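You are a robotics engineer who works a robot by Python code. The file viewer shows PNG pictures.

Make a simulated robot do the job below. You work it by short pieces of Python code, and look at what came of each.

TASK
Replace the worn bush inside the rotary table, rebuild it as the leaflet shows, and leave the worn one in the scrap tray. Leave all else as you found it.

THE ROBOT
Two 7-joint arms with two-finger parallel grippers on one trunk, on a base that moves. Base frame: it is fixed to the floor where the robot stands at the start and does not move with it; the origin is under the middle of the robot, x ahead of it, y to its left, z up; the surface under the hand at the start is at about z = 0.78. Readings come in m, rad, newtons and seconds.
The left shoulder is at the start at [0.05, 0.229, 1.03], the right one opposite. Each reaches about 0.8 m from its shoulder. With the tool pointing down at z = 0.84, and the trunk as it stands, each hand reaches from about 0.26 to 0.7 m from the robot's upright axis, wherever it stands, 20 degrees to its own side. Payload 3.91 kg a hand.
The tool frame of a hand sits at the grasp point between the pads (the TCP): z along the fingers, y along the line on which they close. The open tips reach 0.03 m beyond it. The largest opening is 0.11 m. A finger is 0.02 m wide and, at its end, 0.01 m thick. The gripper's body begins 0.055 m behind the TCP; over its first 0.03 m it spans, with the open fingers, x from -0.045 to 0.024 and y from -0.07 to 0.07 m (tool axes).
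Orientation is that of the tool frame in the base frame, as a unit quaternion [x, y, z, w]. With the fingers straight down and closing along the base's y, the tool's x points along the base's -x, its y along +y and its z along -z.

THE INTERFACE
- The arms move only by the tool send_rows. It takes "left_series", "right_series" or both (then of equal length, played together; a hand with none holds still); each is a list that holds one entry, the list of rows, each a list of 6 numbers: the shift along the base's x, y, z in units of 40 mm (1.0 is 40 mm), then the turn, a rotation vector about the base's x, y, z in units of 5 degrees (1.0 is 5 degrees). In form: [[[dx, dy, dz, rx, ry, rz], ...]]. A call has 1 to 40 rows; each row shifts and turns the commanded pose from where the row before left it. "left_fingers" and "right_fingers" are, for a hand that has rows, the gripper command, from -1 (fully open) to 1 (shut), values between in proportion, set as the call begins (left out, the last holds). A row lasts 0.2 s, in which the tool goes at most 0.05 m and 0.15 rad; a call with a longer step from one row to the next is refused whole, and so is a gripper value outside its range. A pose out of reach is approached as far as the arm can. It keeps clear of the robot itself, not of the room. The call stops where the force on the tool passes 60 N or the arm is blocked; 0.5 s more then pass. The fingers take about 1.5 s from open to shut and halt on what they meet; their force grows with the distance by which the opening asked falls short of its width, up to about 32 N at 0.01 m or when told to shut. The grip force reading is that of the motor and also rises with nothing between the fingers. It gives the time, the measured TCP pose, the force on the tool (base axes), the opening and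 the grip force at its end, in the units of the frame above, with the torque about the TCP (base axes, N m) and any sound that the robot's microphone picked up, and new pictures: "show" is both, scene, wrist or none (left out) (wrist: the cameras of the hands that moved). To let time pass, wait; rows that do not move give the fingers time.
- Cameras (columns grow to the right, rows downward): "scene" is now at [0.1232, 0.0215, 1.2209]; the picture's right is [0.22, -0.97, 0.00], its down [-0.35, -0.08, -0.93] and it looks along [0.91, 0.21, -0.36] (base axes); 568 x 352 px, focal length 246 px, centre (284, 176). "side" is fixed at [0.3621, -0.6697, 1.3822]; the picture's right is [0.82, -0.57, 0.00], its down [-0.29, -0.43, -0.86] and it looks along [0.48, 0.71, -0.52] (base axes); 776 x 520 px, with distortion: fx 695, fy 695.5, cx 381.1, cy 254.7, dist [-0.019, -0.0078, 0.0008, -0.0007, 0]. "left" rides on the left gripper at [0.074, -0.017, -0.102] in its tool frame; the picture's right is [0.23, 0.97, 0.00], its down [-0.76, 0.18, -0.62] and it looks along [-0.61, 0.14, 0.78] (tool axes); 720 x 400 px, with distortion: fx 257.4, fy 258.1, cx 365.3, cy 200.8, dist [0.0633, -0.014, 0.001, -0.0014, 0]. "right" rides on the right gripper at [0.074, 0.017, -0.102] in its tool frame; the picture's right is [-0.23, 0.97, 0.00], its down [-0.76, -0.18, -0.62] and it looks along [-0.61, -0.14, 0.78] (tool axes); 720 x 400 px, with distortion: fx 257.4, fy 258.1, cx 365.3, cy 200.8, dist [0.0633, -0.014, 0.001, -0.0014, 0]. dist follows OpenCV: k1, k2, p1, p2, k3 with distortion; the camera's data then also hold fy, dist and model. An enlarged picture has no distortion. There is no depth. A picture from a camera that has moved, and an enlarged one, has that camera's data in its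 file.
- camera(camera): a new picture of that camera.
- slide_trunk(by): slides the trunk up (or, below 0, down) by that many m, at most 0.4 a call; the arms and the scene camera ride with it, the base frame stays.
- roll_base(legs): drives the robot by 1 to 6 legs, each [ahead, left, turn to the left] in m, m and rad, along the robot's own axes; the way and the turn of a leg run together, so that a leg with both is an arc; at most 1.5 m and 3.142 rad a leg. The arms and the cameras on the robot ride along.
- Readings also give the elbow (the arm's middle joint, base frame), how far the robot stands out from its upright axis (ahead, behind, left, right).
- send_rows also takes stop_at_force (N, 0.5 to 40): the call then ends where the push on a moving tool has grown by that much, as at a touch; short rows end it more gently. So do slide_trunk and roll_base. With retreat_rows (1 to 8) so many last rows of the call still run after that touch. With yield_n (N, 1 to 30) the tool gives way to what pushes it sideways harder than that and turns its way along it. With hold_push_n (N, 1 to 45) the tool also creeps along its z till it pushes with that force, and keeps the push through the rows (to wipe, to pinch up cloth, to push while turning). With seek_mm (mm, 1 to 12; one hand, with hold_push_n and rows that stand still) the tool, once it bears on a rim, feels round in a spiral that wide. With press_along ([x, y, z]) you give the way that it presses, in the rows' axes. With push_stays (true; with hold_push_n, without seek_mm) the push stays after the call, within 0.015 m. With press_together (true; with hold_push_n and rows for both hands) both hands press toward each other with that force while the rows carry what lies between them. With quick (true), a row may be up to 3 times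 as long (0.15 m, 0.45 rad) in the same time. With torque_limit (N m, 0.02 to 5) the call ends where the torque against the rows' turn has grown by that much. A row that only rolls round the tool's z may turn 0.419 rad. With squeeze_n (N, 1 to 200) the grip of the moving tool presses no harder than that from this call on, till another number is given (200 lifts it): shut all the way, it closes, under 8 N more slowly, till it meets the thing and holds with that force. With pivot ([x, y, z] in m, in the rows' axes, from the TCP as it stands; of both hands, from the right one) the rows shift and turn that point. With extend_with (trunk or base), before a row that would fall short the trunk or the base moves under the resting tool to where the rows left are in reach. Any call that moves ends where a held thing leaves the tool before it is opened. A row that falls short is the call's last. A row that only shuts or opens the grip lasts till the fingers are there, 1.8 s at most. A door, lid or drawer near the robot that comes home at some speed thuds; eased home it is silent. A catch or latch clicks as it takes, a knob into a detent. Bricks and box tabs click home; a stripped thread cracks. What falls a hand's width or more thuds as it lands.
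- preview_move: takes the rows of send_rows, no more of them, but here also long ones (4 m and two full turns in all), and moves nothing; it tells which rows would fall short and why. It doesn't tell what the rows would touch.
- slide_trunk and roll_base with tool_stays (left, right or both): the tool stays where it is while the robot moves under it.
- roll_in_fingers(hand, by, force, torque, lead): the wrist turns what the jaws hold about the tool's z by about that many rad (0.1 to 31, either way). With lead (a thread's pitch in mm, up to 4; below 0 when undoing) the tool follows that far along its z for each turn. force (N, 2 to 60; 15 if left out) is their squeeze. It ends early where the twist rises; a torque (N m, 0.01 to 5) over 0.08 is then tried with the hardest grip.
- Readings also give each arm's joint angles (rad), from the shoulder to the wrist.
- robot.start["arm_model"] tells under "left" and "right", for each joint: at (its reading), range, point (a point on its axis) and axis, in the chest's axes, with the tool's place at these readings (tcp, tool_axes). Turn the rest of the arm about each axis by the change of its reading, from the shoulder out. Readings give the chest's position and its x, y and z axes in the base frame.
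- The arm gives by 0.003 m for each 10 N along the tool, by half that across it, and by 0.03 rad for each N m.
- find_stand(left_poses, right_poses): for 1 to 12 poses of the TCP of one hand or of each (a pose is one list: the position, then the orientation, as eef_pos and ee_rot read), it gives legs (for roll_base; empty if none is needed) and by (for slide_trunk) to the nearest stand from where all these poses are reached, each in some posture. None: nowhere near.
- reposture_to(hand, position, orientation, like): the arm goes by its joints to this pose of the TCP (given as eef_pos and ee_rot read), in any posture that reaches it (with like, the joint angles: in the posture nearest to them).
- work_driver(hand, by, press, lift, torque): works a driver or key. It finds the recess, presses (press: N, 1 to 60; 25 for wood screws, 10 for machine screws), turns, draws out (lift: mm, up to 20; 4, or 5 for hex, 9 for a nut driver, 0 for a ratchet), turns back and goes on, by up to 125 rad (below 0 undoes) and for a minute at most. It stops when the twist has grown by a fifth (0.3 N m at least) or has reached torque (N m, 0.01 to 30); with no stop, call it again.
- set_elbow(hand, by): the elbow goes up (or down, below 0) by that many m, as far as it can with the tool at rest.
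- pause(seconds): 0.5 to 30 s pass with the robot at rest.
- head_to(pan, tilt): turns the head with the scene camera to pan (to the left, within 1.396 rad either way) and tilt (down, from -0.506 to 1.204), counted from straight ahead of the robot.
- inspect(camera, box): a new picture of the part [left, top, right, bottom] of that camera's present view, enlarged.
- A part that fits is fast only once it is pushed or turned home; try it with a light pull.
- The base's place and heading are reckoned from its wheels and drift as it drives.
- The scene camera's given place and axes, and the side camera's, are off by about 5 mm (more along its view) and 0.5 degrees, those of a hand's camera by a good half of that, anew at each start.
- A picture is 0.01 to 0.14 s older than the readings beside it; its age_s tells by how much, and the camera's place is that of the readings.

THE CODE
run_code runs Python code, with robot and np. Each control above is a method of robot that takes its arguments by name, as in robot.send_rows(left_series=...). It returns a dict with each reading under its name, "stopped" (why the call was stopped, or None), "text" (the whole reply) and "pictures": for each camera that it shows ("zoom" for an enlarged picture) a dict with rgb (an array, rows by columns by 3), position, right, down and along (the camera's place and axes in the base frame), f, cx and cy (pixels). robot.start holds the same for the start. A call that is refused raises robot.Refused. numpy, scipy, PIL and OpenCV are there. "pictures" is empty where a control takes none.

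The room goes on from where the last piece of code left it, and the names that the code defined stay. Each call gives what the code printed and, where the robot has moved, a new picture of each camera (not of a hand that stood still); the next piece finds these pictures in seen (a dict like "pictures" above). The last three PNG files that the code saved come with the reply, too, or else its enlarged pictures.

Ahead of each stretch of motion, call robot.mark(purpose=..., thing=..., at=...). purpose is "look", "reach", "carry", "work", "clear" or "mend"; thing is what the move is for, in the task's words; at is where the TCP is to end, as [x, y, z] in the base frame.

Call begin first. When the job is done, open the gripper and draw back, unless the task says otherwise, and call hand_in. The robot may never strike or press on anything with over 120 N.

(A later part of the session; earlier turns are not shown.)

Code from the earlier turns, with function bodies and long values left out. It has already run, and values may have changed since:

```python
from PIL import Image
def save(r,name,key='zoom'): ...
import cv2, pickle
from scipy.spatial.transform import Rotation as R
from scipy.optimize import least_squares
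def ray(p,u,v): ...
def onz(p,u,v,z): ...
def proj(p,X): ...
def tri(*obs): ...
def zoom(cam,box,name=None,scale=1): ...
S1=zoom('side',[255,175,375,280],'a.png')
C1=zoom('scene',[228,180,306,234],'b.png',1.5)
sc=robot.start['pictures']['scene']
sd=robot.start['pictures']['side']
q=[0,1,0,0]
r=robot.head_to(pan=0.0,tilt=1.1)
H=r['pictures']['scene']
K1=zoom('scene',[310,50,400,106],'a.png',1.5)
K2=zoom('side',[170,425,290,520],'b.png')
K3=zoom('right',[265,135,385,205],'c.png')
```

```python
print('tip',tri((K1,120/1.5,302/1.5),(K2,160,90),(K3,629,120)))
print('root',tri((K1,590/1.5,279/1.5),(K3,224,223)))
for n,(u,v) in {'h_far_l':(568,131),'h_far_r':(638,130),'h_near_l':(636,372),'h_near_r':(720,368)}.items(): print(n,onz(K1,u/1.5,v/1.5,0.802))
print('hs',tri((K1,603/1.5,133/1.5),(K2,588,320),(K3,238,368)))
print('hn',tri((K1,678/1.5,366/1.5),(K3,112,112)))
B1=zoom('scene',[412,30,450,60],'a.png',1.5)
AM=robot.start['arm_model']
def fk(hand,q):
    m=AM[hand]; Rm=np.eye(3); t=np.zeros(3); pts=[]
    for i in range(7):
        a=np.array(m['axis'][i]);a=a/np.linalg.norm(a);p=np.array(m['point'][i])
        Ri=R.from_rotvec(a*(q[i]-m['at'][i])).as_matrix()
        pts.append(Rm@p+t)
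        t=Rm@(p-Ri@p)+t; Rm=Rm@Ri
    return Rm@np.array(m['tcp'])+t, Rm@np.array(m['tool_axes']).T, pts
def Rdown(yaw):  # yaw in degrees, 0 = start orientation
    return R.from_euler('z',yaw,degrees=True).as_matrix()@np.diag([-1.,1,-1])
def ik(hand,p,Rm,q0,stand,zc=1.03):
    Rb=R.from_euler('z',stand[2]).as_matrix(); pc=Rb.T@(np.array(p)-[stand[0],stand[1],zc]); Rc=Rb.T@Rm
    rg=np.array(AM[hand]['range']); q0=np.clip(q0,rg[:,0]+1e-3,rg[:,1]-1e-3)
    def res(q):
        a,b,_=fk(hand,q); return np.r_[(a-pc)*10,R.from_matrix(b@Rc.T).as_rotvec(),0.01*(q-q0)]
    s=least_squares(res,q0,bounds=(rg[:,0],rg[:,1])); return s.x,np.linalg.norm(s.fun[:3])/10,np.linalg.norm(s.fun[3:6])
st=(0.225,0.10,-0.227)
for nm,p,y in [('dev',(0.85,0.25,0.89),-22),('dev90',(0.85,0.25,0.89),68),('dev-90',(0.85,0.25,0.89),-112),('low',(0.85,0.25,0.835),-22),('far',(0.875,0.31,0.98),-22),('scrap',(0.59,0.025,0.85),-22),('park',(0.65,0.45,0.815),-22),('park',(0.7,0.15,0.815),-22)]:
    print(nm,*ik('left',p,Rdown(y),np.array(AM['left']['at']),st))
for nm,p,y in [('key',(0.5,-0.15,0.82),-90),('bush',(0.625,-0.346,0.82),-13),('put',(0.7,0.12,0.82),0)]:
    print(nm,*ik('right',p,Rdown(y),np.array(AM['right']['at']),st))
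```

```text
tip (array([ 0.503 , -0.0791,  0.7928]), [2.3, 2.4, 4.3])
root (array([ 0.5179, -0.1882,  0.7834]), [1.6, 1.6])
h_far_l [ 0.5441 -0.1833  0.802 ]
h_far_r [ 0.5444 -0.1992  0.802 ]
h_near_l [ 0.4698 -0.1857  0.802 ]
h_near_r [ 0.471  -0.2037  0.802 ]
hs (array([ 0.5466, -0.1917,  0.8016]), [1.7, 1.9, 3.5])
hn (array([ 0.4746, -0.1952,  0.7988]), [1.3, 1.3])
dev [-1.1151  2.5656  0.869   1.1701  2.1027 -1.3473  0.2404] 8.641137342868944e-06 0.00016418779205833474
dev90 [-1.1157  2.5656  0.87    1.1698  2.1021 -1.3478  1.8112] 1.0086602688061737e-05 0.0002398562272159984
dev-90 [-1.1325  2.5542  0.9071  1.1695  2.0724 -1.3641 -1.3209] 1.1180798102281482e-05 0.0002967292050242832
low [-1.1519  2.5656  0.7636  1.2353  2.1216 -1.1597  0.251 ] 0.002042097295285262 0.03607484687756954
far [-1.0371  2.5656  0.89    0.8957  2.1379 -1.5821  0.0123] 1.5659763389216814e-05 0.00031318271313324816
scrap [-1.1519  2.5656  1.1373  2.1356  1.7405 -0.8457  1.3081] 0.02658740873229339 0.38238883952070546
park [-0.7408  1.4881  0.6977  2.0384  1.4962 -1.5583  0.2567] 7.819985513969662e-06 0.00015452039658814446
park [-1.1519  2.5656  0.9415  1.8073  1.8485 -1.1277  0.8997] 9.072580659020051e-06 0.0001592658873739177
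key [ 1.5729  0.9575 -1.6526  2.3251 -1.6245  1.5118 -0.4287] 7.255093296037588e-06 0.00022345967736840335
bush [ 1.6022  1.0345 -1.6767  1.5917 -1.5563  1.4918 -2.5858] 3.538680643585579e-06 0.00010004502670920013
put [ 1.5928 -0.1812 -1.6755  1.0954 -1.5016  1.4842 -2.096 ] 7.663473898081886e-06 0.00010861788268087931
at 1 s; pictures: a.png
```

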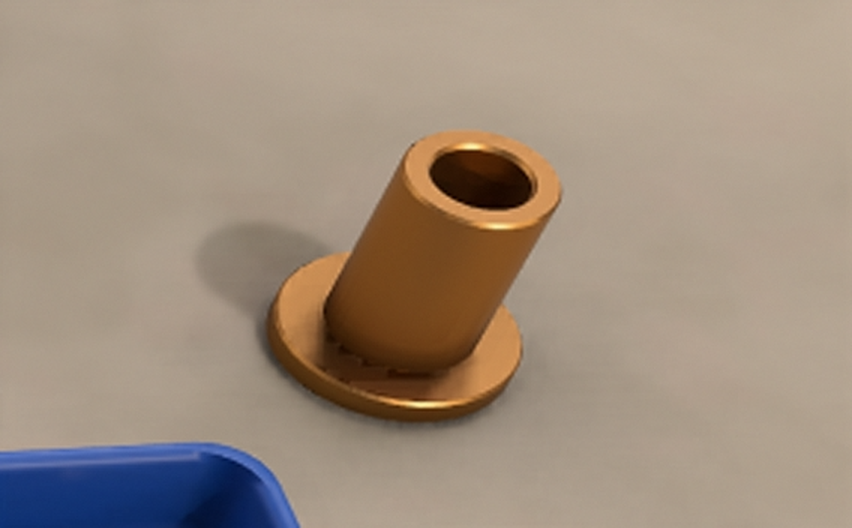

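```python
def margin(hand,q):
    rg=np.array(AM[hand]['range']); return np.minimum(q-rg[:,0],rg[:,1]-q)
poses=[('dev',(0.85,0.25,0.89),-22),('dev90',(0.85,0.25,0.89),68),('dev-90',(0.85,0.25,0.89),-112),('low',(0.85,0.25,0.835),-22),('far',(0.875,0.31,0.98),-22),('scrap',(0.59,0.025,0.85),-22),('park',(0.65,0.45,0.815),-22),('park',(0.7,0.15,0.815),-22),('hand',(0.6,0.1,1.0),-22)]
for seed in [[1.7,0.6,-1.5,1.5,-1.4,1.6,-1.8],[1.7,0.6,-1.5,1.5,1.7,-1.5,0.3]]:
    print('seed',seed)
    for nm,p,y in poses:
        q,e1,e2=ik('left',p,Rdown(y),np.array(seed),st); print(nm,q,round(e1,4),round(e2,3),'elbow',fk('left',q)[2][3])
qa=np.array(AM['left']['at'])
qb,_,_=ik('left',(0.8,0.27,0.97),Rdown(-22),np.array([1.7,0.6,-1.5,1.5,1.7,-1.5,0.3]),st)
for s in np.linspace(0,1,9):
    a,b,pts=fk('left',qa+(qb-qa)*s); print(round(s,2),a,b[:,2],pts[3])
```

```text
seed [1.7, 0.6, -1.5, 1.5, -1.4, 1.6, -1.8]
dev [ 1.6743  0.6839 -1.5863  1.1702 -1.5164  1.6479 -2.8107] 0.0 0.0 elbow [0.3017 0.4094 0.0258]
dev90 [ 1.6862  0.6833 -1.6082  1.1698 -1.5022  1.6384 -1.2407] 0.0 0.0 elbow [0.3015 0.4092 0.0284]
dev-90 [ 2.271   0.6679 -2.5656  1.8756 -2.0678  0.8    -3.002 ] 0.0195 0.86 elbow [0.2521 0.4124 0.1484]
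low [ 1.5879  0.6915 -1.6188  1.1855 -1.5447  1.5413 -2.8051] 0.0 0.0 elbow [0.3016 0.4113 0.0033]
far [ 1.793   0.6744 -1.4938  0.9373 -1.5695  1.8311 -3.002 ] 0.0014 0.035 elbow [0.2981 0.407  0.0576]
scrap [ 1.627   0.3243 -1.5968  1.8873 -1.5226  1.5466 -1.7368] 0.0 0.0 elbow [0.3498 0.3088 0.0163]
park [ 1.5567  1.6229 -1.6414  2.0387 -1.6084  1.495  -2.8811] 0.0 0.0 elbow [ 0.0538  0.5397 -0.0014]
park [ 1.5653  0.7026 -1.6428  1.8074 -1.5926  1.4984 -2.1927] 0.0 0.0 elbow [ 0.2995  0.4141 -0.0028]
hand [ 1.8788  0.539  -1.3851  1.9229 -1.1956  1.7915 -1.8476] 0.0 0.0 elbow [0.3121 0.3712 0.0873]
seed [1.7, 0.6, -1.5, 1.5, 1.7, -1.5, 0.3]
dev [ 1.6863  0.6836 -1.6087  1.17    1.6397 -1.6378  0.3301] 0.0 0.0 elbow [0.3014 0.4093 0.0284]
dev90 [ 1.7046  0.6825 -1.6422  1.1696  1.6613 -1.6233  1.8996] 0.0 0.0 elbow [0.3011 0.409  0.0324]
dev-90 [ 1.6751  0.6836 -1.5882  1.1694  1.6264 -1.6468 -1.2403] 0.0 0.0 elbow [0.3017 0.4093 0.026 ]
low [ 1.5965  0.691  -1.6347  1.1853  1.6071 -1.5341  0.3361] 0.0 0.0 elbow [0.3016 0.4112 0.0052]
far [ 1.8335  0.6568 -1.5876  0.8954  1.6446 -1.8126  0.0889] 0.0 0.0 elbow [0.299  0.4024 0.0666]
scrap [ 1.666   0.3226 -1.6375  1.8872  1.6455 -1.5081  1.4023] 0.0 0.0 elbow [0.3492 0.3083 0.0272]
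park [ 1.5556  1.6229 -1.6407  2.0386  1.5332 -1.4944  0.2603] 0.0 0.0 elbow [ 0.0538  0.5397 -0.0014]
park [ 1.5764  0.7019 -1.6572  1.8073  1.5556 -1.4892  0.9489] 0.0 0.0 elbow [ 0.2997  0.4139 -0.0003]
hand [ 2.0054  0.5512 -1.5309  1.9229  2.0133 -1.688   1.2486] 0.0 0.0 elbow [0.2987 0.3743 0.1163]
0.0 [ 0.4621  0.3324 -0.078 ] [ 0.0001  0.0001 -1.    ] [0.1917 0.4554 0.1587]
0.12 [ 0.4325  0.4382 -0.0514] [ 0.0742 -0.0121 -0.9972] [0.1224 0.4928 0.1473]
0.25 [ 0.3954  0.5037 -0.0639] [ 0.1147 -0.0968 -0.9887] [0.0734 0.5199 0.1065]
0.38 [ 0.3781  0.5234 -0.1026] [ 0.1287 -0.2252 -0.9658] [0.056  0.5355 0.0505]
0.5 [ 0.3905  0.5018 -0.1425] [ 0.1067 -0.3502 -0.9306] [ 0.0732  0.5388 -0.0025]
0.62 [ 0.4246  0.4515 -0.1624] [ 0.0468 -0.4197 -0.9064] [ 0.1185  0.5299 -0.0355]
0.75 [ 0.4648  0.3897 -0.1535] [-0.0233 -0.3918 -0.9197] [ 0.1778  0.5097 -0.037 ]
0.88 [ 0.4989  0.3334 -0.1179] [-0.0522 -0.2479 -0.9674] [ 0.2336  0.4796 -0.0038]
1.0 [ 0.522  0.295 -0.06 ] [ 0. -0. -1.] [0.2692 0.4413 0.0582]
at 1 s; pictures: none, as the robot has not moved
```

```python
th=-0.229
V=np.array([[np.sin(th)/th,-(1-np.cos(th))/th],[(1-np.cos(th))/th,np.sin(th)/th]])
v=np.linalg.solve(V,[0.221,0.10]); print(v)
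robot.mark(purpose='reach',thing='rotary table',at=[0.75,0.32,0.95])
r=robot.roll_base(legs=[[float(v[0]),float(v[1]),th]]); print(r['text'])
r=robot.head_to(pan=0.45,tilt=0.68); print(r['text'])
```

```text
[0.2086 0.1249]
time: 3.5
left_eef_pos: [0.7463, 0.3155, 0.9514]
left_ee_rot: [0.116, 0.993, 0.0, -0.001]
left_contact_force: [-0.4, -0.7, 0.2]
left_torque: [0.0, 0.02, 0.03]
left_width: 0.1098
left_gripper_force: 0.2
left_joint angles: [-0.653, 2.286, 0.628, 1.669, 2.11, -1.381, 0.485]
left_elbow: [0.5118, 0.4995, 1.1894]
right_eef_pos: [0.6058, -0.0565, 1.0022]
right_ee_rot: [0.116, 0.993, 0.0, 0.0]
right_contact_force: [0.6, -0.3, -0.2]
right_torque: [0.0, -0.01, -0.03]
right_width: 0.11
right_gripper_force: 0.0
right_joint angles: [1.89, 0.438, -1.445, 1.716, -1.241, 1.78, -1.812]
right_elbow: [0.458, -0.3097, 1.1259]
trunk travel left (down, up): [-0.25, 0.253]
robot x, y, heading: [0.2185, 0.0998, -0.233]
stands out: [0.508, 0.295, 0.529, 0.402]
chest position: [0.2196, 0.0993, 1.0297]
chest axes: [[0.9731, -0.2302, -0.0002], [0.2302, 0.9731, -0.0001], [0.0002, 0.0001, 1.0]]
head pan, tilt: [-0.002, 1.098]
time: 4.8
left_eef_pos: [0.7467, 0.3156, 0.9516]
left_ee_rot: [0.116, 0.993, 0.0, -0.001]
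left_contact_force: [-0.2, -0.5, -0.3]
left_torque: [0.01, 0.02, 0.02]
left_width: 0.1098
left_gripper_force: 0.1
left_joint angles: [-0.653, 2.286, 0.628, 1.669, 2.11, -1.381, 0.485]
left_elbow: [0.5113, 0.4965, 1.1891]
right_eef_pos: [0.6062, -0.0565, 1.0023]
right_ee_rot: [0.116, 0.993, 0.0, 0.0]
right_contact_force: [0.1, 0.7, 0.6]
right_torque: [0.01, 0.03, -0.01]
right_width: 0.11
right_gripper_force: 0.1
right_joint angles: [1.89, 0.438, -1.445, 1.714, -1.241, 1.78, -1.812]
right_elbow: [0.458, -0.3097, 1.1259]
trunk travel left (down, up): [-0.25, 0.253]
robot x, y, heading: [0.2212, 0.1006, -0.231]
stands out: [0.508, 0.295, 0.529, 0.402]
chest position: [0.22, 0.0995, 1.0297]
chest axes: [[0.9731, -0.2304, 0.0], [0.2304, 0.9731, 0.0], [0.0, 0.0, 1.0]]
head pan, tilt: [0.449, 0.681]
at 5 s; pictures: scene, right, left, side
```

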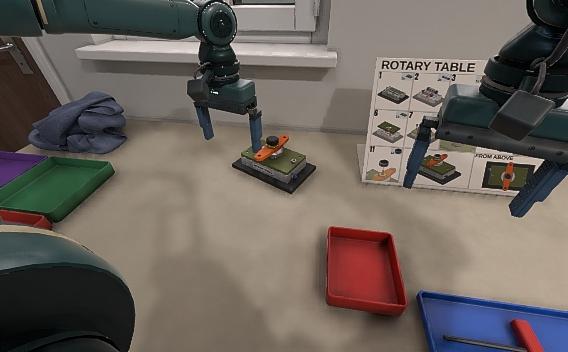

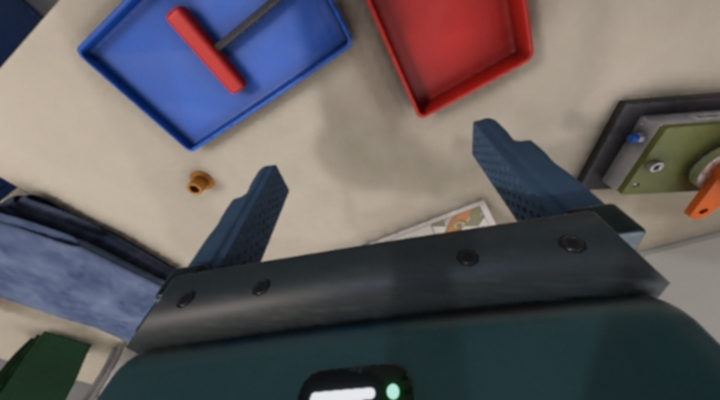

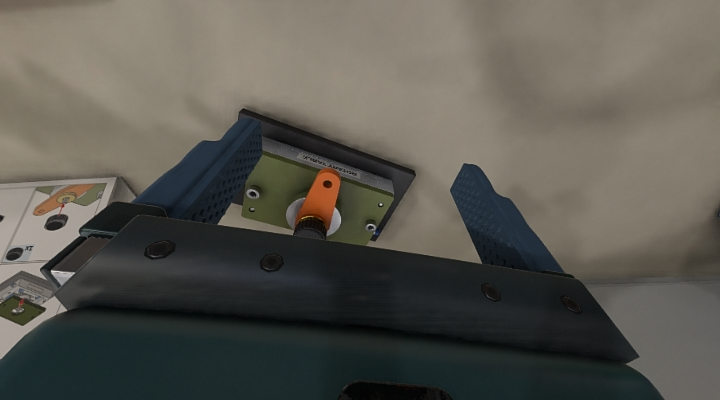

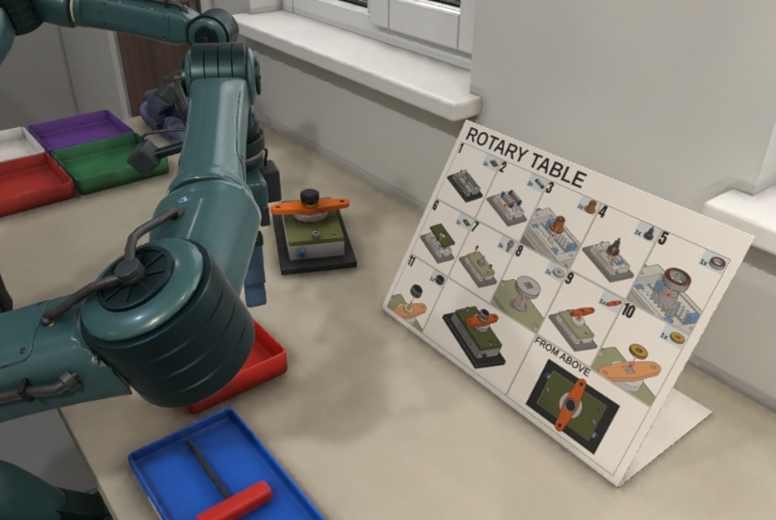

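```python
L1=zoom('left',[228,100,428,250],'a.png',1.5)
C2=zoom('scene',[226,126,322,198],'b.png',1.5)
R1=zoom('right',[570,90,720,230],'c.png',1.5)
```

```text
at 5 s; pictures: a.png, b.png, c.png
```

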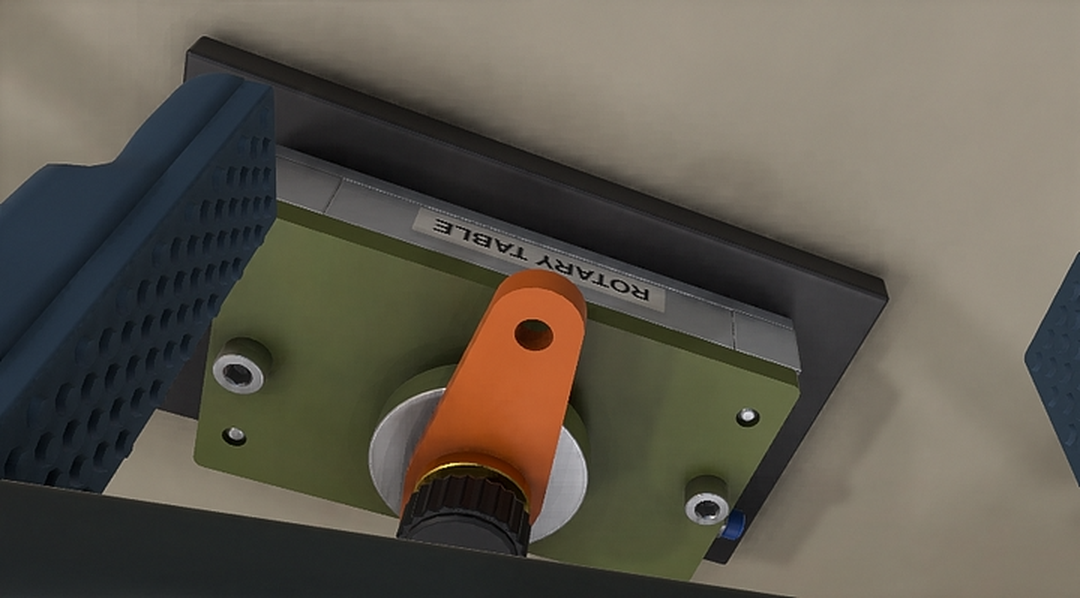

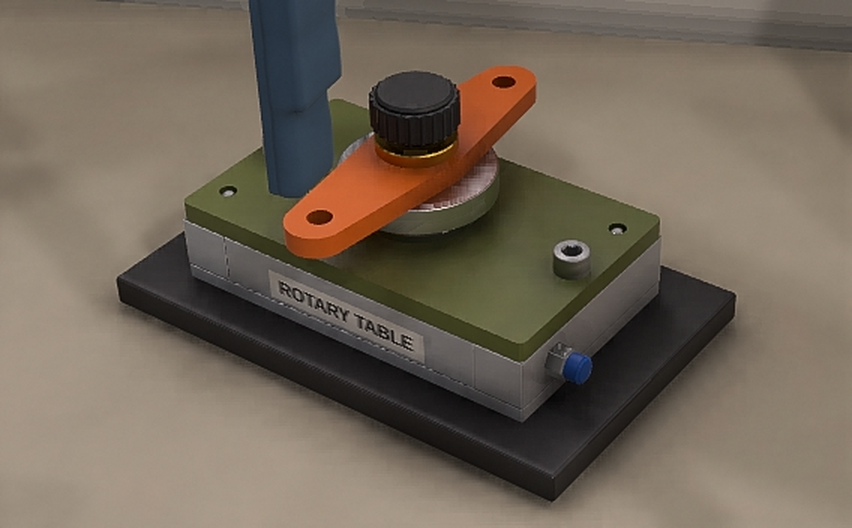

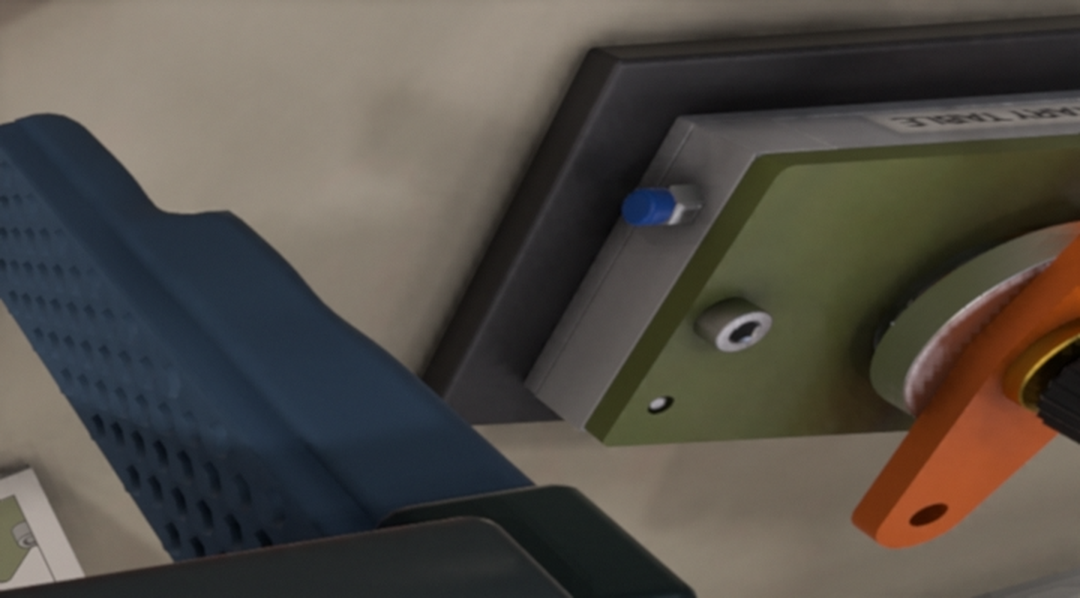

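```python
LF1=zoom('left',[190,105,310,172],'a.png',1.5)
LF2=zoom('left',[410,150,530,217],'b.png',1.5)
RF1=zoom('right',[210,150,330,217]); RF2=zoom('right',[430,105,550,172])
Image.fromarray(np.vstack([RF1['rgb'],RF2['rgb']])).save('c.png')
def pose(r,hand):
    return np.array(r[hand+'_eef_pos']),R.from_quat(r[hand+'_ee_rot']).as_matrix()
last=r
for hand,zs in (('left',(LF1,LF2)),('right',(RF1,RF2))):
    p,Rm=pose(r,hand)
    for z_,s in zip(zs,(-1,1)):
        print(hand,s,proj(z_,np.array([p+Rm@np.array([a,s*0.055,0.03]) for a in (0.01,-0.01)]))*(1.5 if hand=='left' else 1))
    print(Rm.T@(zs[0]['position']-p),Rm.T@zs[0]['right'],Rm.T@zs[0]['down'],Rm.T@zs[0]['along'])
print(repr(r['left_eef_pos']),repr(r['left_ee_rot']),repr(LF1['position'].tolist()))
```

```text
left -1 [[680.9576 145.0208]
 [681.5214 434.2631]]
left 1 [[431.0466 111.4778]
 [308.7654 346.7074]]
[ 0.0744 -0.0162 -0.1052] [0.2272 0.9739 0.0002] [-0.7604  0.1775 -0.6248] [-0.6085  0.1418  0.7809]
right -1 [[361.3147  76.6861]
 [444.8739 235.9741]]
right 1 [[213.0965  96.3092]
 [212.3535 292.3759]]
[ 0.073   0.0164 -0.1031] [-0.2265  0.974   0.0006] [-0.7621 -0.1768 -0.6229] [-0.6066 -0.1414  0.7823]
[0.7467, 0.3156, 0.9516] [0.116, 0.993, 0.0, -0.001] [0.6708, 0.317, 1.057]
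at 5 s; pictures: a.png, b.png, c.png
```

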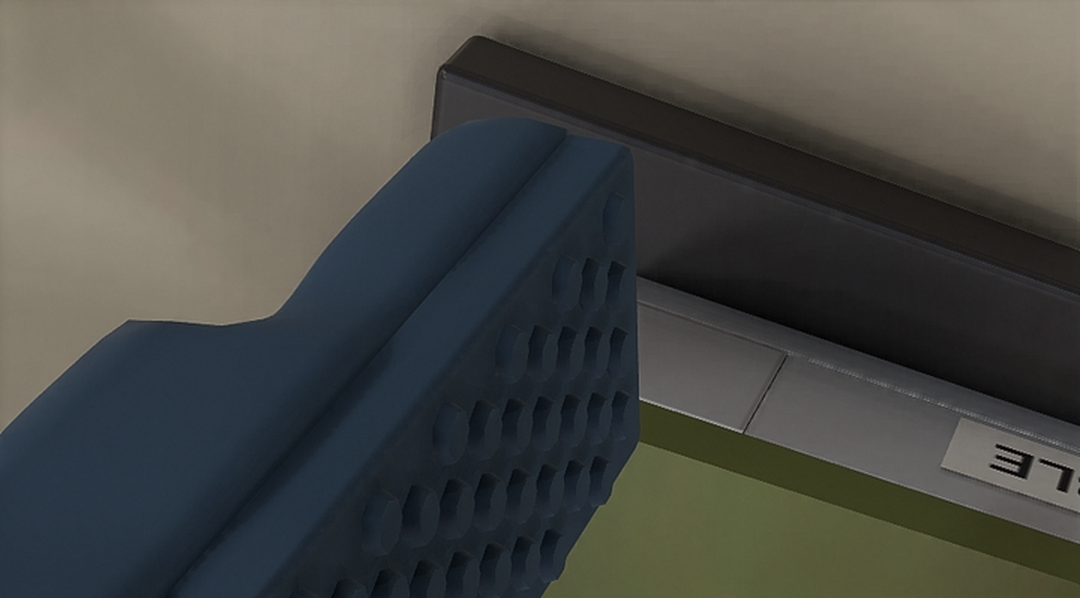

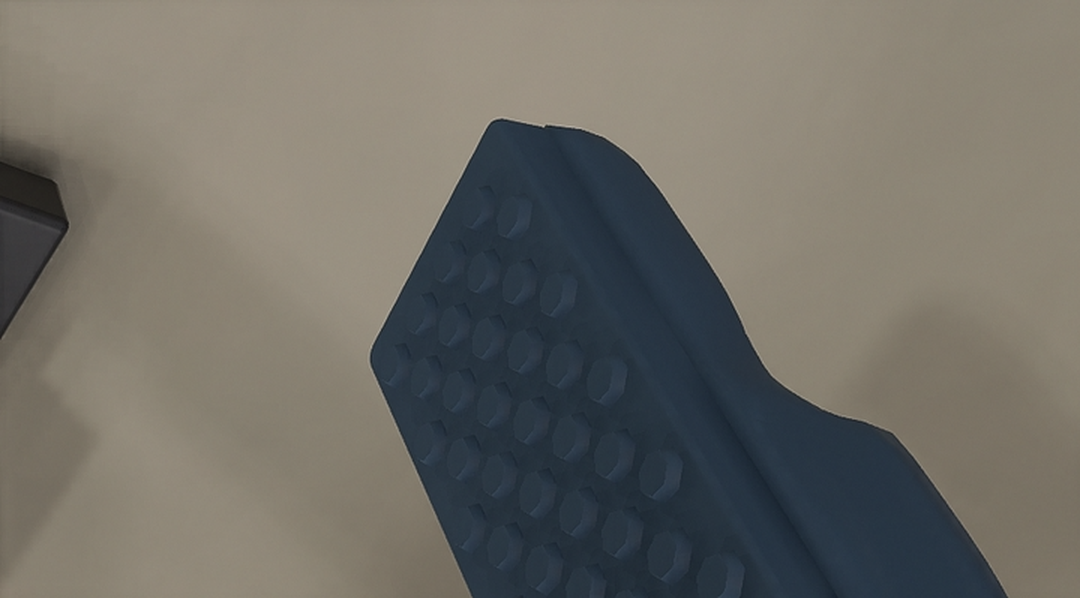

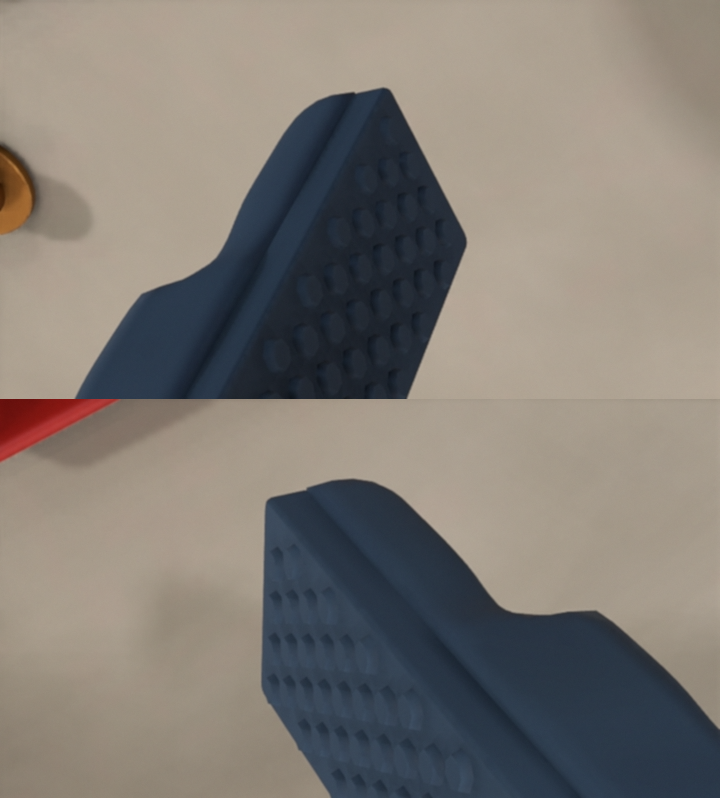

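```python
NOM={'left':(np.array([0.074,-0.017,-0.1035]),np.array([[0.2275,0.9738,0],[-0.7610,0.1778,-0.6240],[-0.6076,0.1420,0.7814]]).T),
     'right':(np.array([0.074,0.017,-0.1035]),np.array([[-0.2275,0.9738,0],[-0.7610,-0.1778,-0.6240],[-0.6076,-0.1420,0.7814]]).T)}
for h in NOM: NOM[h]=(NOM[h][0],R.from_matrix(NOM[h][1]).as_matrix())
PAR=dict(cx=(0.85,.02),cy=(0.25,.02),psi=(-0.39,.1),zt=(0.783,.01),s=(0.065,.01),hs=(0.055,.01),da=(0.03,.01),db=(0.065,.01),hc=(0.045,.01),hk=(0.092,.01),ah=(0.053,.01),ad=(0,.1),ha=(0.071,.01),
 pu=(0.06,.01),pw=(0.09,.01),hp=(0.012,.003),hu=(0.044,.01),hw=(0.073,.01),fa=(0.0102,.0006),fb=(0.001,.0006),fz=(0.03,.0005),dx=(0,.005),dy=(0,.005),dth=(0,.01))
for c,(a,b) in {'left':(.003,.005),'right':(.003,.005),'scene':(.005,.009),'side':(.005,.009)}.items():
    for i in range(6): PAR[f'{c}{i}']=(0,(a*(2 if i==2 else 1)) if i<3 else b)
VIEWS={}; OBS=[]
def addview(name,p,cam,r=None,pre=False,scale=1.0):
    v={k:p[k] for k in p if k!='rgb'}; v.update(cam=cam,pre=pre or cam=='side',scale=scale)
    if cam in NOM: v['tool']=pose(r,cam); v['w']=r[cam+'_width']
    VIEWS[name]=v
def corr(v,x,noise=None):
    c=v['cam']; e=np.array([x[f'{c}{i}'] for i in range(6)])
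    if c in NOM:
        tp,tR=v['tool']
        if noise is not None: tp=tp+noise[:3]; tR=R.from_rotvec(noise[3:]).as_matrix()@tR
        o=tp+tR@NOM[c][0]; M=tR@NOM[c][1]
    else:
        o=np.array(v['position']); M=np.array([v['right'],v['down'],v['along']]).T
        if noise is not None: o=o+noise[:3]; M=R.from_rotvec(noise[3:]).as_matrix()@M
    o=o+M@e[:3]; M=M@R.from_rotvec(e[3:]).as_matrix()
    if v['pre']:
        D=R.from_rotvec([0,0,x['dth']]).as_matrix(); c0=np.array([0.22,0.1,0])
        o=D@(o-c0)+c0+[x['dx'],x['dy'],0]; M=D@M
    q={k:v[k] for k in ('f','cx','cy','fy','dist') if k in v}
    q.update(position=o,right=M[:,0],down=M[:,1],along=M[:,2])
    if c in NOM: q['tool']=(tp,tR)
    return q
def dev(x,u,w,h):
    c,s=np.cos(x['psi']),np.sin(x['psi']); return np.array([x['cx']+c*u-s*w,x['cy']+s*u+c*w,x['zt']+h])
def feat(n,x):
    if n=='knobtop': return dev(x,0,0,x['hk'])
    if n=='holeNear': return dev(x,-x['ah']*np.cos(x['ad']),-x['ah']*np.sin(x['ad']),x['ha'])
    if n=='holeFar': return dev(x,x['ah']*np.cos(x['ad']),x['ah']*np.sin(x['ad']),x['ha'])
    if n=='screwR': return dev(x,0,-x['s'],x['hs'])
    if n=='screwL': return dev(x,0,x['s'],x['hs'])
    if n=='dowelR': return dev(x,x['da'],-x['db'],x['hc'])
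    if n=='dowelL': return dev(x,-x['da'],x['db'],x['hc'])
    if n[0] in 'PH':  # P/H, N/F, R/L, T/B
        su=-1 if n[1]=='N' else 1; sw=-1 if n[2]=='R' else 1
        if n[0]=='P': return dev(x,su*x['pu'],sw*x['pw'],x['hp'] if n[3]=='T' else 0)
        return dev(x,su*x['hu'],sw*x['hw'],x['hp'])
    return np.array([x[n+'_x'],x[n+'_y'],x[n+'_z']])
def addobs(view,sig=1.5,**k):
    for n,uv in k.items(): OBS.append((view,n,np.array(uv,float),sig))
def addpoint(n,X):
    for a,b in zip('xyz',X): PAR[f'{n}_{a}']=(b,0.05)
def solve(show=True):
    global X0
    keys=list(PAR); groups={}
    for n,v in VIEWS.items():
        g=(v['cam'],)+tuple(np.round(v['tool'][0] if 'tool' in v else v['position'],4)); v['g']=groups.setdefault(g,len(groups))
    sg=np.tile([.0003]*3+[.0015]*3,len(groups))
    for g,i in groups.items():
        if g[0]=='side': sg[6*i:6*i+6]=1e-6
        if g[0]=='scene': sg[6*i:6*i+3]=.0008
    m=np.r_[[PAR[k][0] for k in keys],np.zeros(len(sg))]; s=np.r_[[PAR[k][1] for k in keys],sg]
    def res(z,det=False):
        vv=m+z*s; x=dict(zip(keys,vv)); nz=vv[len(keys):].reshape(-1,6)
        cv={n:corr(v,x,nz[v['g']]) for n,v in VIEWS.items()}; out=[]
        for vn,n,uv,sig in OBS:
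            q=cv[vn]
            if n[:2]=='f_':
                tp,tR=q['tool']; X=tp+tR@np.array([x['fa']*(1 if n[3]=='p' else -1),(VIEWS[vn]['w']/2+x['fb'])*(1 if n[2]=='p' else -1),x['fz']])
            else: X=feat(n,x)
            out.append((proj(q,X)[0]*VIEWS[vn]['scale']-uv)/sig)
        if det: return x,out
        return np.r_[np.concatenate(out),z]
    so=least_squares(res,np.zeros(len(m))); X0,out=res(so.x,True)
    cov=np.linalg.inv(so.jac.T@so.jac); sd_=np.sqrt(np.diag(cov))*s
    if show:
        print(' '.join(f'{k}={X0[k]:.4f}({sd_[i]*1000:.1f})' for i,k in enumerate(keys)))
        print('big res',[(o[0],o[1],np.round(e*o[3],1).tolist()) for o,e in zip(OBS,out) if np.linalg.norm(e)>2])
addview('S1',S1,'side'); addview('C1',C1,'scene',pre=True,scale=1.5)
addview('L1',L1,'left',r,scale=1.5); addview('C2',C2,'scene',scale=1.5); addview('R1',R1,'right',r,scale=1.5)
addview('LF1',LF1,'left',r,scale=1.5); addview('LF2',LF2,'left',r,scale=1.5); addview('RF1',RF1,'right',r); addview('RF2',RF2,'right',r)
addobs('S1',knobtop=(362,86),holeNear=(205,158),holeFar=(520,130),screwR=(391,284),dowelR=(482,297),HNR=(264,421),HFR=(533,393))
addobs('S1',3,PNRT=(220,468),PNRB=(221,495),PFRT=(596,427),PFRB=(595,457))
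addobs('C1',knobtop=(416,92),holeNear=(316,205),holeFar=(511,97),screwR=(568,246),screwL=(284,152),dowelR=(619,233),dowelL=(229,200),HNR=(514,416),HFR=(666,306),HNL=(187,290))
addobs('C1',3,PNRT=(544,461),PNRB=(543,492),PFRT=(746,308),PFRB=(745,336),PNLT=(110,293),PNLB=(112,320))
addobs('C2',knobtop=(414.5,92),holeNear=(320,217),holeFar=(504,82),screwR=(571,250),dowelR=(618,229),dowelL=(228,191),HNR=(524,421),HFR=(659,292),HNL=(191,275))
addobs('C2',3,PNRT=(555,474),PNRB=(553,501),PFRT=(737,292),PFRB=(735,317),PNLT=(116,277),PNLB=(120,302))
addobs('L1',holeNear=(533.5,335),screwR=(238,373.5),screwL=(706,509),dowelR=(234,436),dowelL=(748,417),HNL=(792,318))
addobs('L1',3,PNRT=(187,51),PNRB=(203,35),PNLT=(888,298),PNLB=(883,278),PFLT=(726,564))
addobs('R1',2.5,holeFar=(928,515),screwR=(744,331),dowelR=(661,405),HNR=(678,117),HFR=(524,383))
addobs('R1',4,PNRT=(616,60),PNRB=(591,48))
addobs('LF1',4,f_mp=(633,146),f_mm=(639,447)); addobs('LF2',4,f_pp=(495,116),f_pm=(368,357))
addobs('RF1',3,f_mp=(387,86),f_mm=(468,242)); addobs('RF2',3,f_pp=(266,99),f_pm=(261,291))
solve()
```

```text
cx=0.8587(1.4) cy=0.2599(0.6) psi=-0.3926(3.0) zt=0.7837(2.0) s=0.0654(0.4) hs=0.0530(0.5) da=0.0298(0.3) db=0.0657(0.4) hc=0.0452(0.5) hk=0.0938(0.6) ah=0.0537(0.3) ad=-0.0018(5.6) ha=0.0721(0.5) pu=0.0612(0.4) pw=0.0990(0.5) hp=0.0118(0.4) hu=0.0447(0.3) hw=0.0754(0.4) fa=0.0099(0.1) fb=0.0012(0.5) fz=0.0300(0.5) dx=0.0005(2.3) dy=-0.0004(2.5) dth=0.0035(3.9) left0=0.0003(0.6) left1=-0.0005(0.7) left2=0.0048(1.4) left3=-0.0007(3.6) left4=-0.0034(3.6) left5=0.0092(1.9) right0=-0.0030(0.6) right1=0.0000(0.6) right2=0.0010(1.5) right3=0.0002(3.4) right4=-0.0048(3.1) right5=0.0003(1.9) scene0=-0.0005(2.6) scene1=-0.0007(2.5) scene2=-0.0034(2.6) scene3=0.0029(3.3) scene4=-0.0046(3.9) scene5=0.0088(2.5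) side0=0.0007(4.3) side1=-0.0011(4.3) side2=-0.0007(5.2) side3=0.0048(3.9) side4=0.0029(4.2) side5=-0.0036(3.8)
big res []
at 5 s; pictures: none, as the robot has not moved
```

```python
def cv_(p,cam,r=None):
    v={k:p[k] for k in p if k!='rgb'}; v.update(cam=cam,pre=cam=='side')
    if cam in NOM: v['tool']=pose(r,cam)
    q=corr(v,X0); q['rgb']=p['rgb']; return q
def D(u,w,h): return dev(X0,u,w,h)
def circ(c,rad,n=90): 
    t=np.linspace(0,2*np.pi,n); return np.array(c)+rad*np.stack([np.cos(t),np.sin(t),0*t],1)
def overlay(q,curves,name,scale=1.5,pts=(),gain=1.0):
    im=cv2.resize(np.clip(q['rgb']*float(gain),0,255).astype(np.uint8),None,fx=scale,fy=scale,interpolation=cv2.INTER_CUBIC)
    cols=[(255,0,0),(0,255,0),(0,255,255),(255,0,255),(255,255,0),(80,130,255)]
    for i,c in enumerate(curves):
        uv=proj(q,np.array(c))*scale
        cv2.polylines(im,[np.round(uv*16).astype(np.int32)],False,cols[i%6],1,cv2.LINE_AA,4)
    for X in pts:
        uv=proj(q,X)[0]*scale; cv2.drawMarker(im,(int(round(uv[0])),int(round(uv[1]))),(0,255,255),cv2.MARKER_CROSS,9,1)
    Image.fromarray(im).save(name)
def onaxis(q,u,v,c):
    # point on the vertical plane through c facing the camera: returns (sideways offset, z)
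    o,d=ray(q,u,v); n=np.array([c[0]-o[0],c[1]-o[1],0]); n/=np.linalg.norm(n)
    X=o+d*((np.array([c[0],c[1],0])-o)@n)/(d@n); return (X-[c[0],c[1],0])@np.array([n[1],-n[0],0]),X[2]
def front(q,u,v,c,rad):
    o,d=ray(q,u,v); a=d[:2]@d[:2]; e=o[:2]-np.array(c[:2]); b=e@d[:2]; cc=e@e-rad**2
    t=(-b-np.sqrt(max(b*b-a*cc,0)))/a; return (o+t*d)[2]
S2=cv_(zoom('side',[285,183,345,228]),'side'); C3=cv_(zoom('scene',[250,130,298,164]),'scene')
print(S2['f'],S2['rgb'].shape)
overlay(S2,[],'a.png',1.5,gain=1.3); overlay(C3,[],'b.png',2,gain=1.3)
```

```text
8018.1 (519, 776, 3)
at 5 s; pictures: a.png, b.png
```

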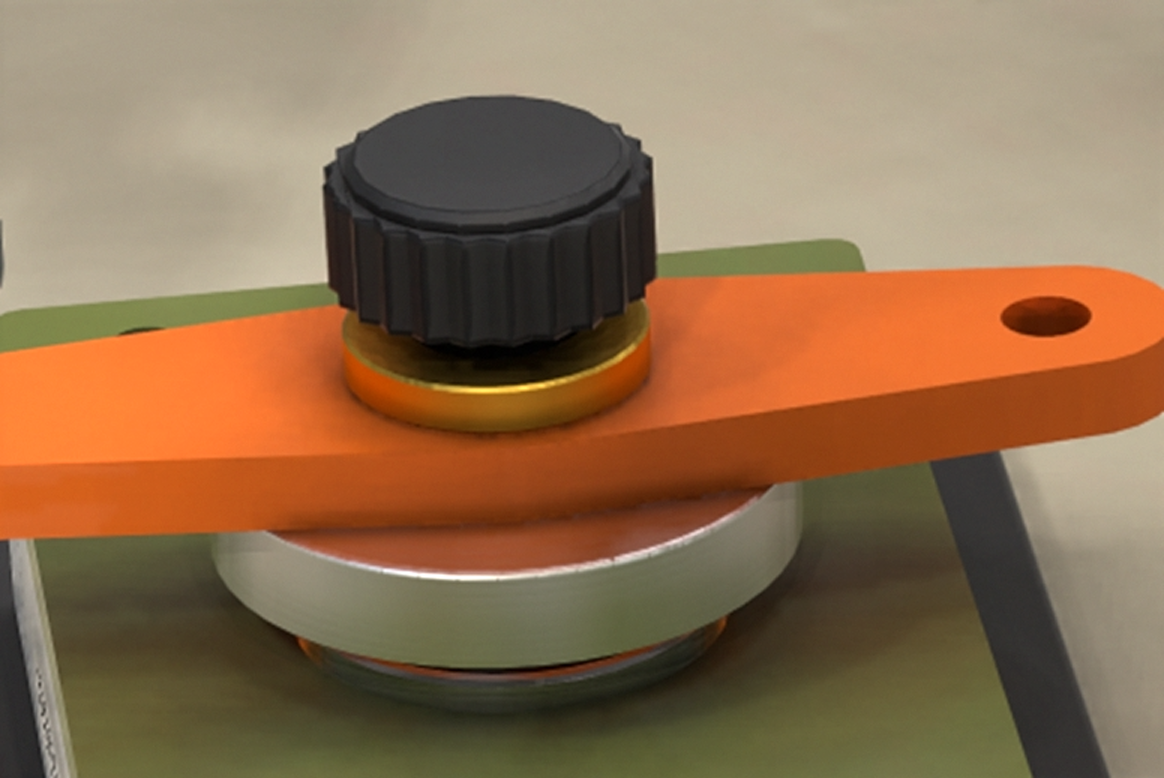

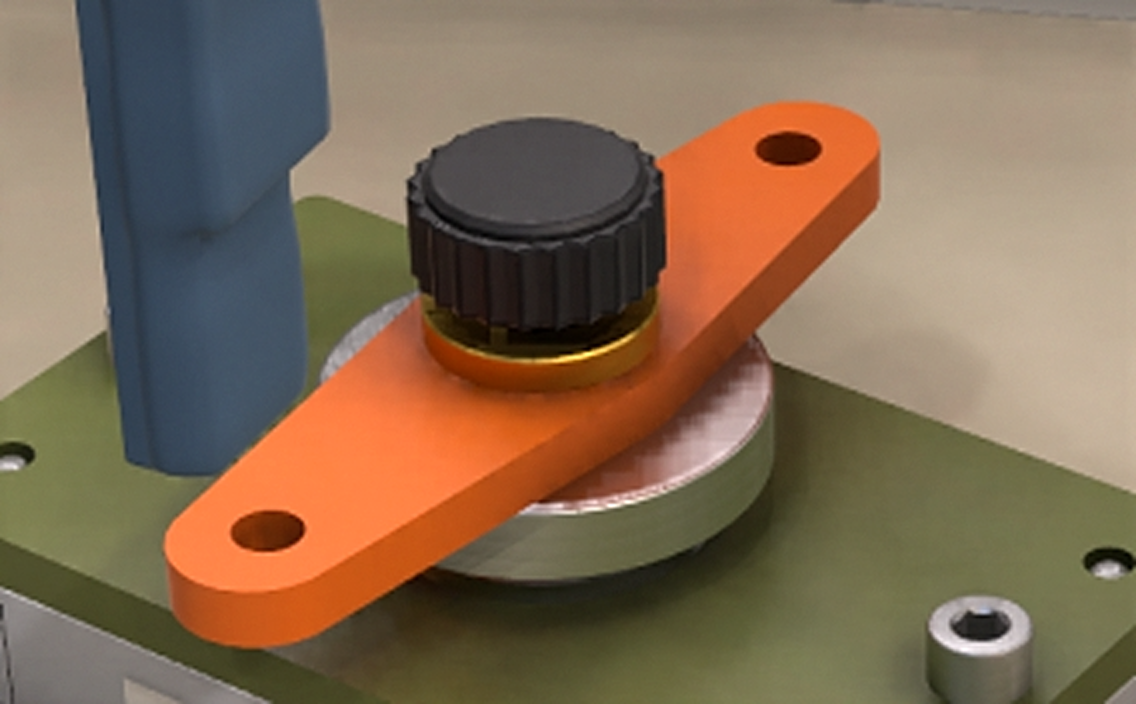

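```python
c=D(0,0,0); k=1/1.5; zt=X0['zt']
def dia(q,a,b,s,c): 
    x1=onaxis(q,a[0]*s,a[1]*s,c)[0]; x2=onaxis(q,b[0]*s,b[1]*s,c)[0]; return round(abs(x2-x1),4),round((x1+x2)/2,4)
print('knob',dia(S2,(324,220),(656,210),k,c),'washer',dia(S2,(344,350),(651,340),k,c),'disc',dia(S2,(214,540),(803,510),k,c),'bearing',dia(S2,(297,640),(727,620),k,c))
for n,(u,v,rad) in dict(knurl_top=(490,238,.015),knurl_bot=(495,347,.015),washer_top=(498,391,.014),washer_bot=(499,433,.014),disc_top=(510,577,.027),disc_bot=(512,668,.027),bear_top=(513,684,.02),bear_bot=(514,712,.02)).items():
    print(n,round(front(S2,u*k,v*k,c,rad)-zt,4))
Rz=R.from_euler('z',X0['psi']).as_matrix()
def loc(X): return Rz.T@(np.array(X)-D(0,0,0))
for uv in [(380,455),(620,436),(1120,366),(0,464),(1045,316),(1001,316),(1091,316),(600,276),(1090,265)]: print(uv,loc(onz(S2,uv[0]*k,uv[1]*k,zt+X0['ha'])))
e=onz(S2,620*k,436*k,zt+X0['ha']); print('arm bottom',onaxis(S2,622*k,512*k,e)[1]-zt)
sR=feat('screwR',X0); print('screw',dia(C3,(926,650),(1033,650),.5,sR),dia(C3,(949,622),(1010,622),.5,sR))
```

```text
knob (np.float64(0.0319), np.float64(-0.0001)) washer (np.float64(0.0297), np.float64(-0.0)) disc (np.float64(0.0575), np.float64(0.0001)) bearing (np.float64(0.0421), np.float64(-0.0001))
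knurl_top 0.093
knurl_bot 0.0814
washer_top 0.0762
washer_bot 0.0717
disc_top 0.0629
disc_bot 0.053
bear_top 0.0476
bear_bot 0.0445
(380, 455) [-0.0135 -0.017   0.0721]
(620, 436) [ 0.0095 -0.0175  0.0721]
(1120, 366) [ 0.059  -0.0122  0.0721]
(0, 464) [-0.0493 -0.0118  0.0721]
(1045, 316) [ 0.0536 -0.      0.0721]
(1001, 316) [0.0494 0.0008 0.0721]
(1091, 316) [ 0.058  -0.0009  0.0721]
(600, 276) [0.012  0.0172 0.0721]
(1090, 265) [0.0597 0.0102 0.0721]
arm bottom 0.06388150436213591
screw (np.float64(0.013), np.float64(0.0)) (np.float64(0.0074), np.float64(-0.0001))
at 5 s; pictures: none, as the robot has not moved
```

```python
from scipy.spatial.transform import Slerp
PSI=np.degrees(X0['psi'])
def quat(Rm): return R.from_matrix(Rm).as_quat().tolist()
def yawof(Rm): return np.degrees(np.arctan2(-Rm[0,1],Rm[1,1]))
def brief(r,hands=('left',)):
    for h in hands:
        p,Rm=pose(r,h); print(f"t={r['time']} {h} p={p} loc={loc(p+Rm[:,2]*0.03)} yaw={yawof(Rm):.1f} z={Rm[:,2]} F={r[h+'_contact_force']} T={r[h+'_torque']} w={r[h+'_width']} g={r[h+'_gripper_force']} stop={r['stopped']}")
    std=('time','left_','right_','trunk travel','robot x','stands out','chest ','head pan')
    ex=[l for l in r['text'].split('\n') if not l.startswith(std)]
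    if ex: print('  >>',' | '.join(ex))
def plan(p0,R0,wps,acc=0.012,rnd=0.03,wmax=0.13):
    # wps: (pos, Rmat or None, step per row); corners rounded, speeds eased
    P=[np.array(p0,float)];Rs=[R0];Vs=[]
    for w in wps: P.append(np.array(w[0],float));Rs.append(Rs[-1] if w[1] is None else w[1]);Vs.append(w[2])
    n=len(P)-1; L=[np.linalg.norm(P[i+1]-P[i]) for i in range(n)]
    cut=[0]+[min(rnd,0.45*L[i-1],0.45*L[i]) for i in range(1,n)]+[0]
    def line(i,s): return P[i]+(P[i+1]-P[i])*s
    pts=[];us=[]
    for i in range(n):
        a=cut[i]/max(L[i],1e-9); b=1-cut[i+1]/max(L[i],1e-9)
        for s in np.linspace(a,b,60): pts.append(line(i,s));us.append(i+s)
        if i<n-1:
            a2=cut[i+1]/max(L[i+1],1e-9);A=line(i,b);C=line(i+1,a2)
            for s in np.linspace(0,1,30)[1:-1]: pts.append((1-s)**2*A+2*s*(1-s)*P[i+1]+s*s*C);us.append((1-s)*(i+b)+s*(i+1+a2))
    pts=np.array(pts);us=np.clip(us,0,n);rot=Slerp(np.arange(n+1),R.from_matrix(Rs))(us)
    ds=np.linalg.norm(np.diff(pts,axis=0),axis=1);da=(rot[1:]*rot[:-1].inv()).magnitude()
    vs=np.array([Vs[min(int(u),n-1)] for u in (us[1:]+us[:-1])/2])
    dl=np.maximum(ds,da*vs/wmax)+1e-9; v=np.r_[vs,vs[-1]].copy(); v[0]=min(v[0],acc*0.6); v[-1]=min(v[-1],acc*0.4)
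    for i in range(len(dl)): v[i+1]=min(v[i+1],np.sqrt(v[i]**2+2*acc*dl[i]))
    for i in range(len(dl))[::-1]: v[i]=min(v[i],np.sqrt(v[i+1]**2+2*acc*dl[i]))
    t=np.r_[0,np.cumsum(dl/np.minimum((v[1:]+v[:-1])/2,vs))]; N=max(1,int(np.ceil(t[-1]))); tt=np.linspace(0,t[-1],N+1)
    pp=np.stack([np.interp(tt,t,pts[:,k]) for k in range(3)],1); rr=Slerp(t,rot)(np.clip(tt,0,t[-1]))
    return np.c_[np.diff(pp,axis=0)/0.04,np.degrees((rr[1:]*rr[:-1].inv()).as_rotvec())/5]
def fing(w): return float(np.clip(1-2*w/0.11,-1,1))
def send(hand,rows,w=None,**k):
    global last
    rows=np.array(rows,float).tolist(); a={}
    if w is not None: a[hand+'_fingers']=fing(w)
    while rows:
        a[hand+'_series']=[rows[:40]]; rows=rows[40:]
        last=robot.send_rows(**a,**k); a.pop(hand+'_fingers',None)
        if last['stopped']: break
    return last
def go(hand,wps,w=None,rnd=0.03,still=0,quiet=False,**k):
    p,Rm=pose(last,hand); rows=plan(p,Rm,wps,rnd=rnd)
    if still: rows=np.r_[rows,np.zeros((still,6))]
    r=send(hand,rows,w,**k)
    if not quiet: brief(r,(hand,))
    return r
def prev(hand,wps):
    p,Rm=pose(last,hand); rows=plan(p,Rm,wps); print(len(rows),robot.preview_move(**{hand+'_series':[rows[:40].tolist()]})['text'])
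def grip(hand,w,n=1,**k):
    r=send(hand,np.zeros((n,6)),w,**k); brief(r,(hand,)); return r
def T(u,w,h): return D(u,w,h+0.03)   # TCP for finger tips at height h over the bench
def mark(p,t,at): robot.mark(purpose=p,thing=t,at=[round(float(a),4) for a in at])
st=(0.22,0.0995,-0.2324)
tgt=T(-0.04,0.01,0.20); print(tgt)
qb,e1,e2=ik('left',tgt,Rdown(PSI),np.array([1.8,0.6,-1.55,1.3,1.7,-1.7,0.3]),st); print(qb,e1,e2)
Rb=R.from_euler('z',st[2]).as_matrix()
for s in np.linspace(0,1,11):
    a,b,pts=fk('left',qa+(qb-qa)*s); W=Rb@a+[st[0],st[1],1.03]; print(round(s,2),W,loc(W+Rb@b[:,2]*0.03),Rb@pts[3]+[st[0],st[1],1.03])
```

```text
[0.8256 0.2845 1.0137]
[ 1.903   0.7347 -1.5631  1.1488  1.706  -1.8808  0.2761] 9.590076223301518e-07 2.5322109172827428e-05
0.0 [0.7462 0.3165 0.952 ] [-0.1256  0.0093  0.1383] [0.5114 0.4985 1.1887]
0.1 [0.7487 0.4138 0.9812] [-0.1583  0.1001  0.1676] [0.4619 0.5432 1.181 ]
0.2 [0.7339 0.4891 0.9818] [-0.1991  0.1626  0.1683] [0.4229 0.5781 1.1515]
0.3 [0.719  0.5328 0.9573] [-0.2283  0.1945  0.1443] [0.4016 0.6007 1.1078]
0.4 [0.7156 0.5414 0.9205] [-0.234   0.1978  0.1083] [0.4016 0.6095 1.0597]
0.5 [0.727  0.5185 0.8873] [-0.2149  0.1777  0.0761] [0.4225 0.6044 1.0179]
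0.6 [0.7492 0.4731 0.87  ] [-0.1783  0.142   0.0596] [0.4592 0.5866 0.9918]
0.7 [0.775  0.4168 0.8748] [-0.1349  0.0996  0.0643] [0.5038 0.5587 0.9877]
0.8 [0.7985 0.3613 0.9017] [-0.094   0.0593  0.0902] [0.5466 0.5238 1.008 ]
0.9 [0.816  0.3155 0.9486] [-0.0612  0.0282  0.1356] [0.5778 0.485  1.0506]
1.0 [0.8256 0.2845 1.0137] [-0.04  0.01  0.2 ] [0.5898 0.4456 1.1096]
at 5 s; pictures: none, as the robot has not moved
```

```python
tgt=T(-0.06,0.01,0.19)
qb,e1,e2=ik('left',tgt,Rdown(PSI),np.array([1.8,0.6,-1.55,1.3,1.7,-1.7,0.3]),st)
mark('reach','knob of the rotary table',T(0,0,0.080))
try:
    last=robot.reposture_to(hand='left',position=tgt.tolist(),orientation=quat(Rdown(PSI)),like=qb.tolist()); print(last['text'])
except robot.Refused as e: print('refused',e)
```

```text
time: 10.2
left_eef_pos: [0.8065, 0.292, 1.0047]
left_ee_rot: [0.195, 0.981, -0.001, -0.001]
left_contact_force: [-0.2, -0.7, -0.4]
left_torque: [0.02, -0.02, 0.0]
left_width: 0.1098
left_gripper_force: 0.1
left_joint angles: [1.845, 0.813, -1.48, 1.281, 1.677, -1.899, 0.333]
left_elbow: [0.5846, 0.4662, 1.0954]
right_eef_pos: [0.6061, -0.0564, 1.0022]
right_ee_rot: [0.116, 0.993, 0.0, 0.0]
right_contact_force: [0.1, 0.3, -0.7]
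right_torque: [0.01, -0.02, -0.01]
right_width: 0.11
right_gripper_force: 0.1
right_joint angles: [1.887, 0.438, -1.443, 1.717, -1.244, 1.78, -1.81]
right_elbow: [0.4543, -0.3073, 1.1203]
trunk travel left (down, up): [-0.25, 0.253]
robot x, y, heading: [0.2212, 0.1006, -0.231]
stands out: [0.574, 0.295, 0.502, 0.402]
chest position: [0.2217, 0.1001, 1.0311]
chest axes: [[0.9731, -0.2304, 0.0], [0.2304, 0.9731, 0.0], [0.0, 0.0, 1.0]]
head pan, tilt: [0.45, 0.681]
at 10 s; pictures: scene, left, side
```

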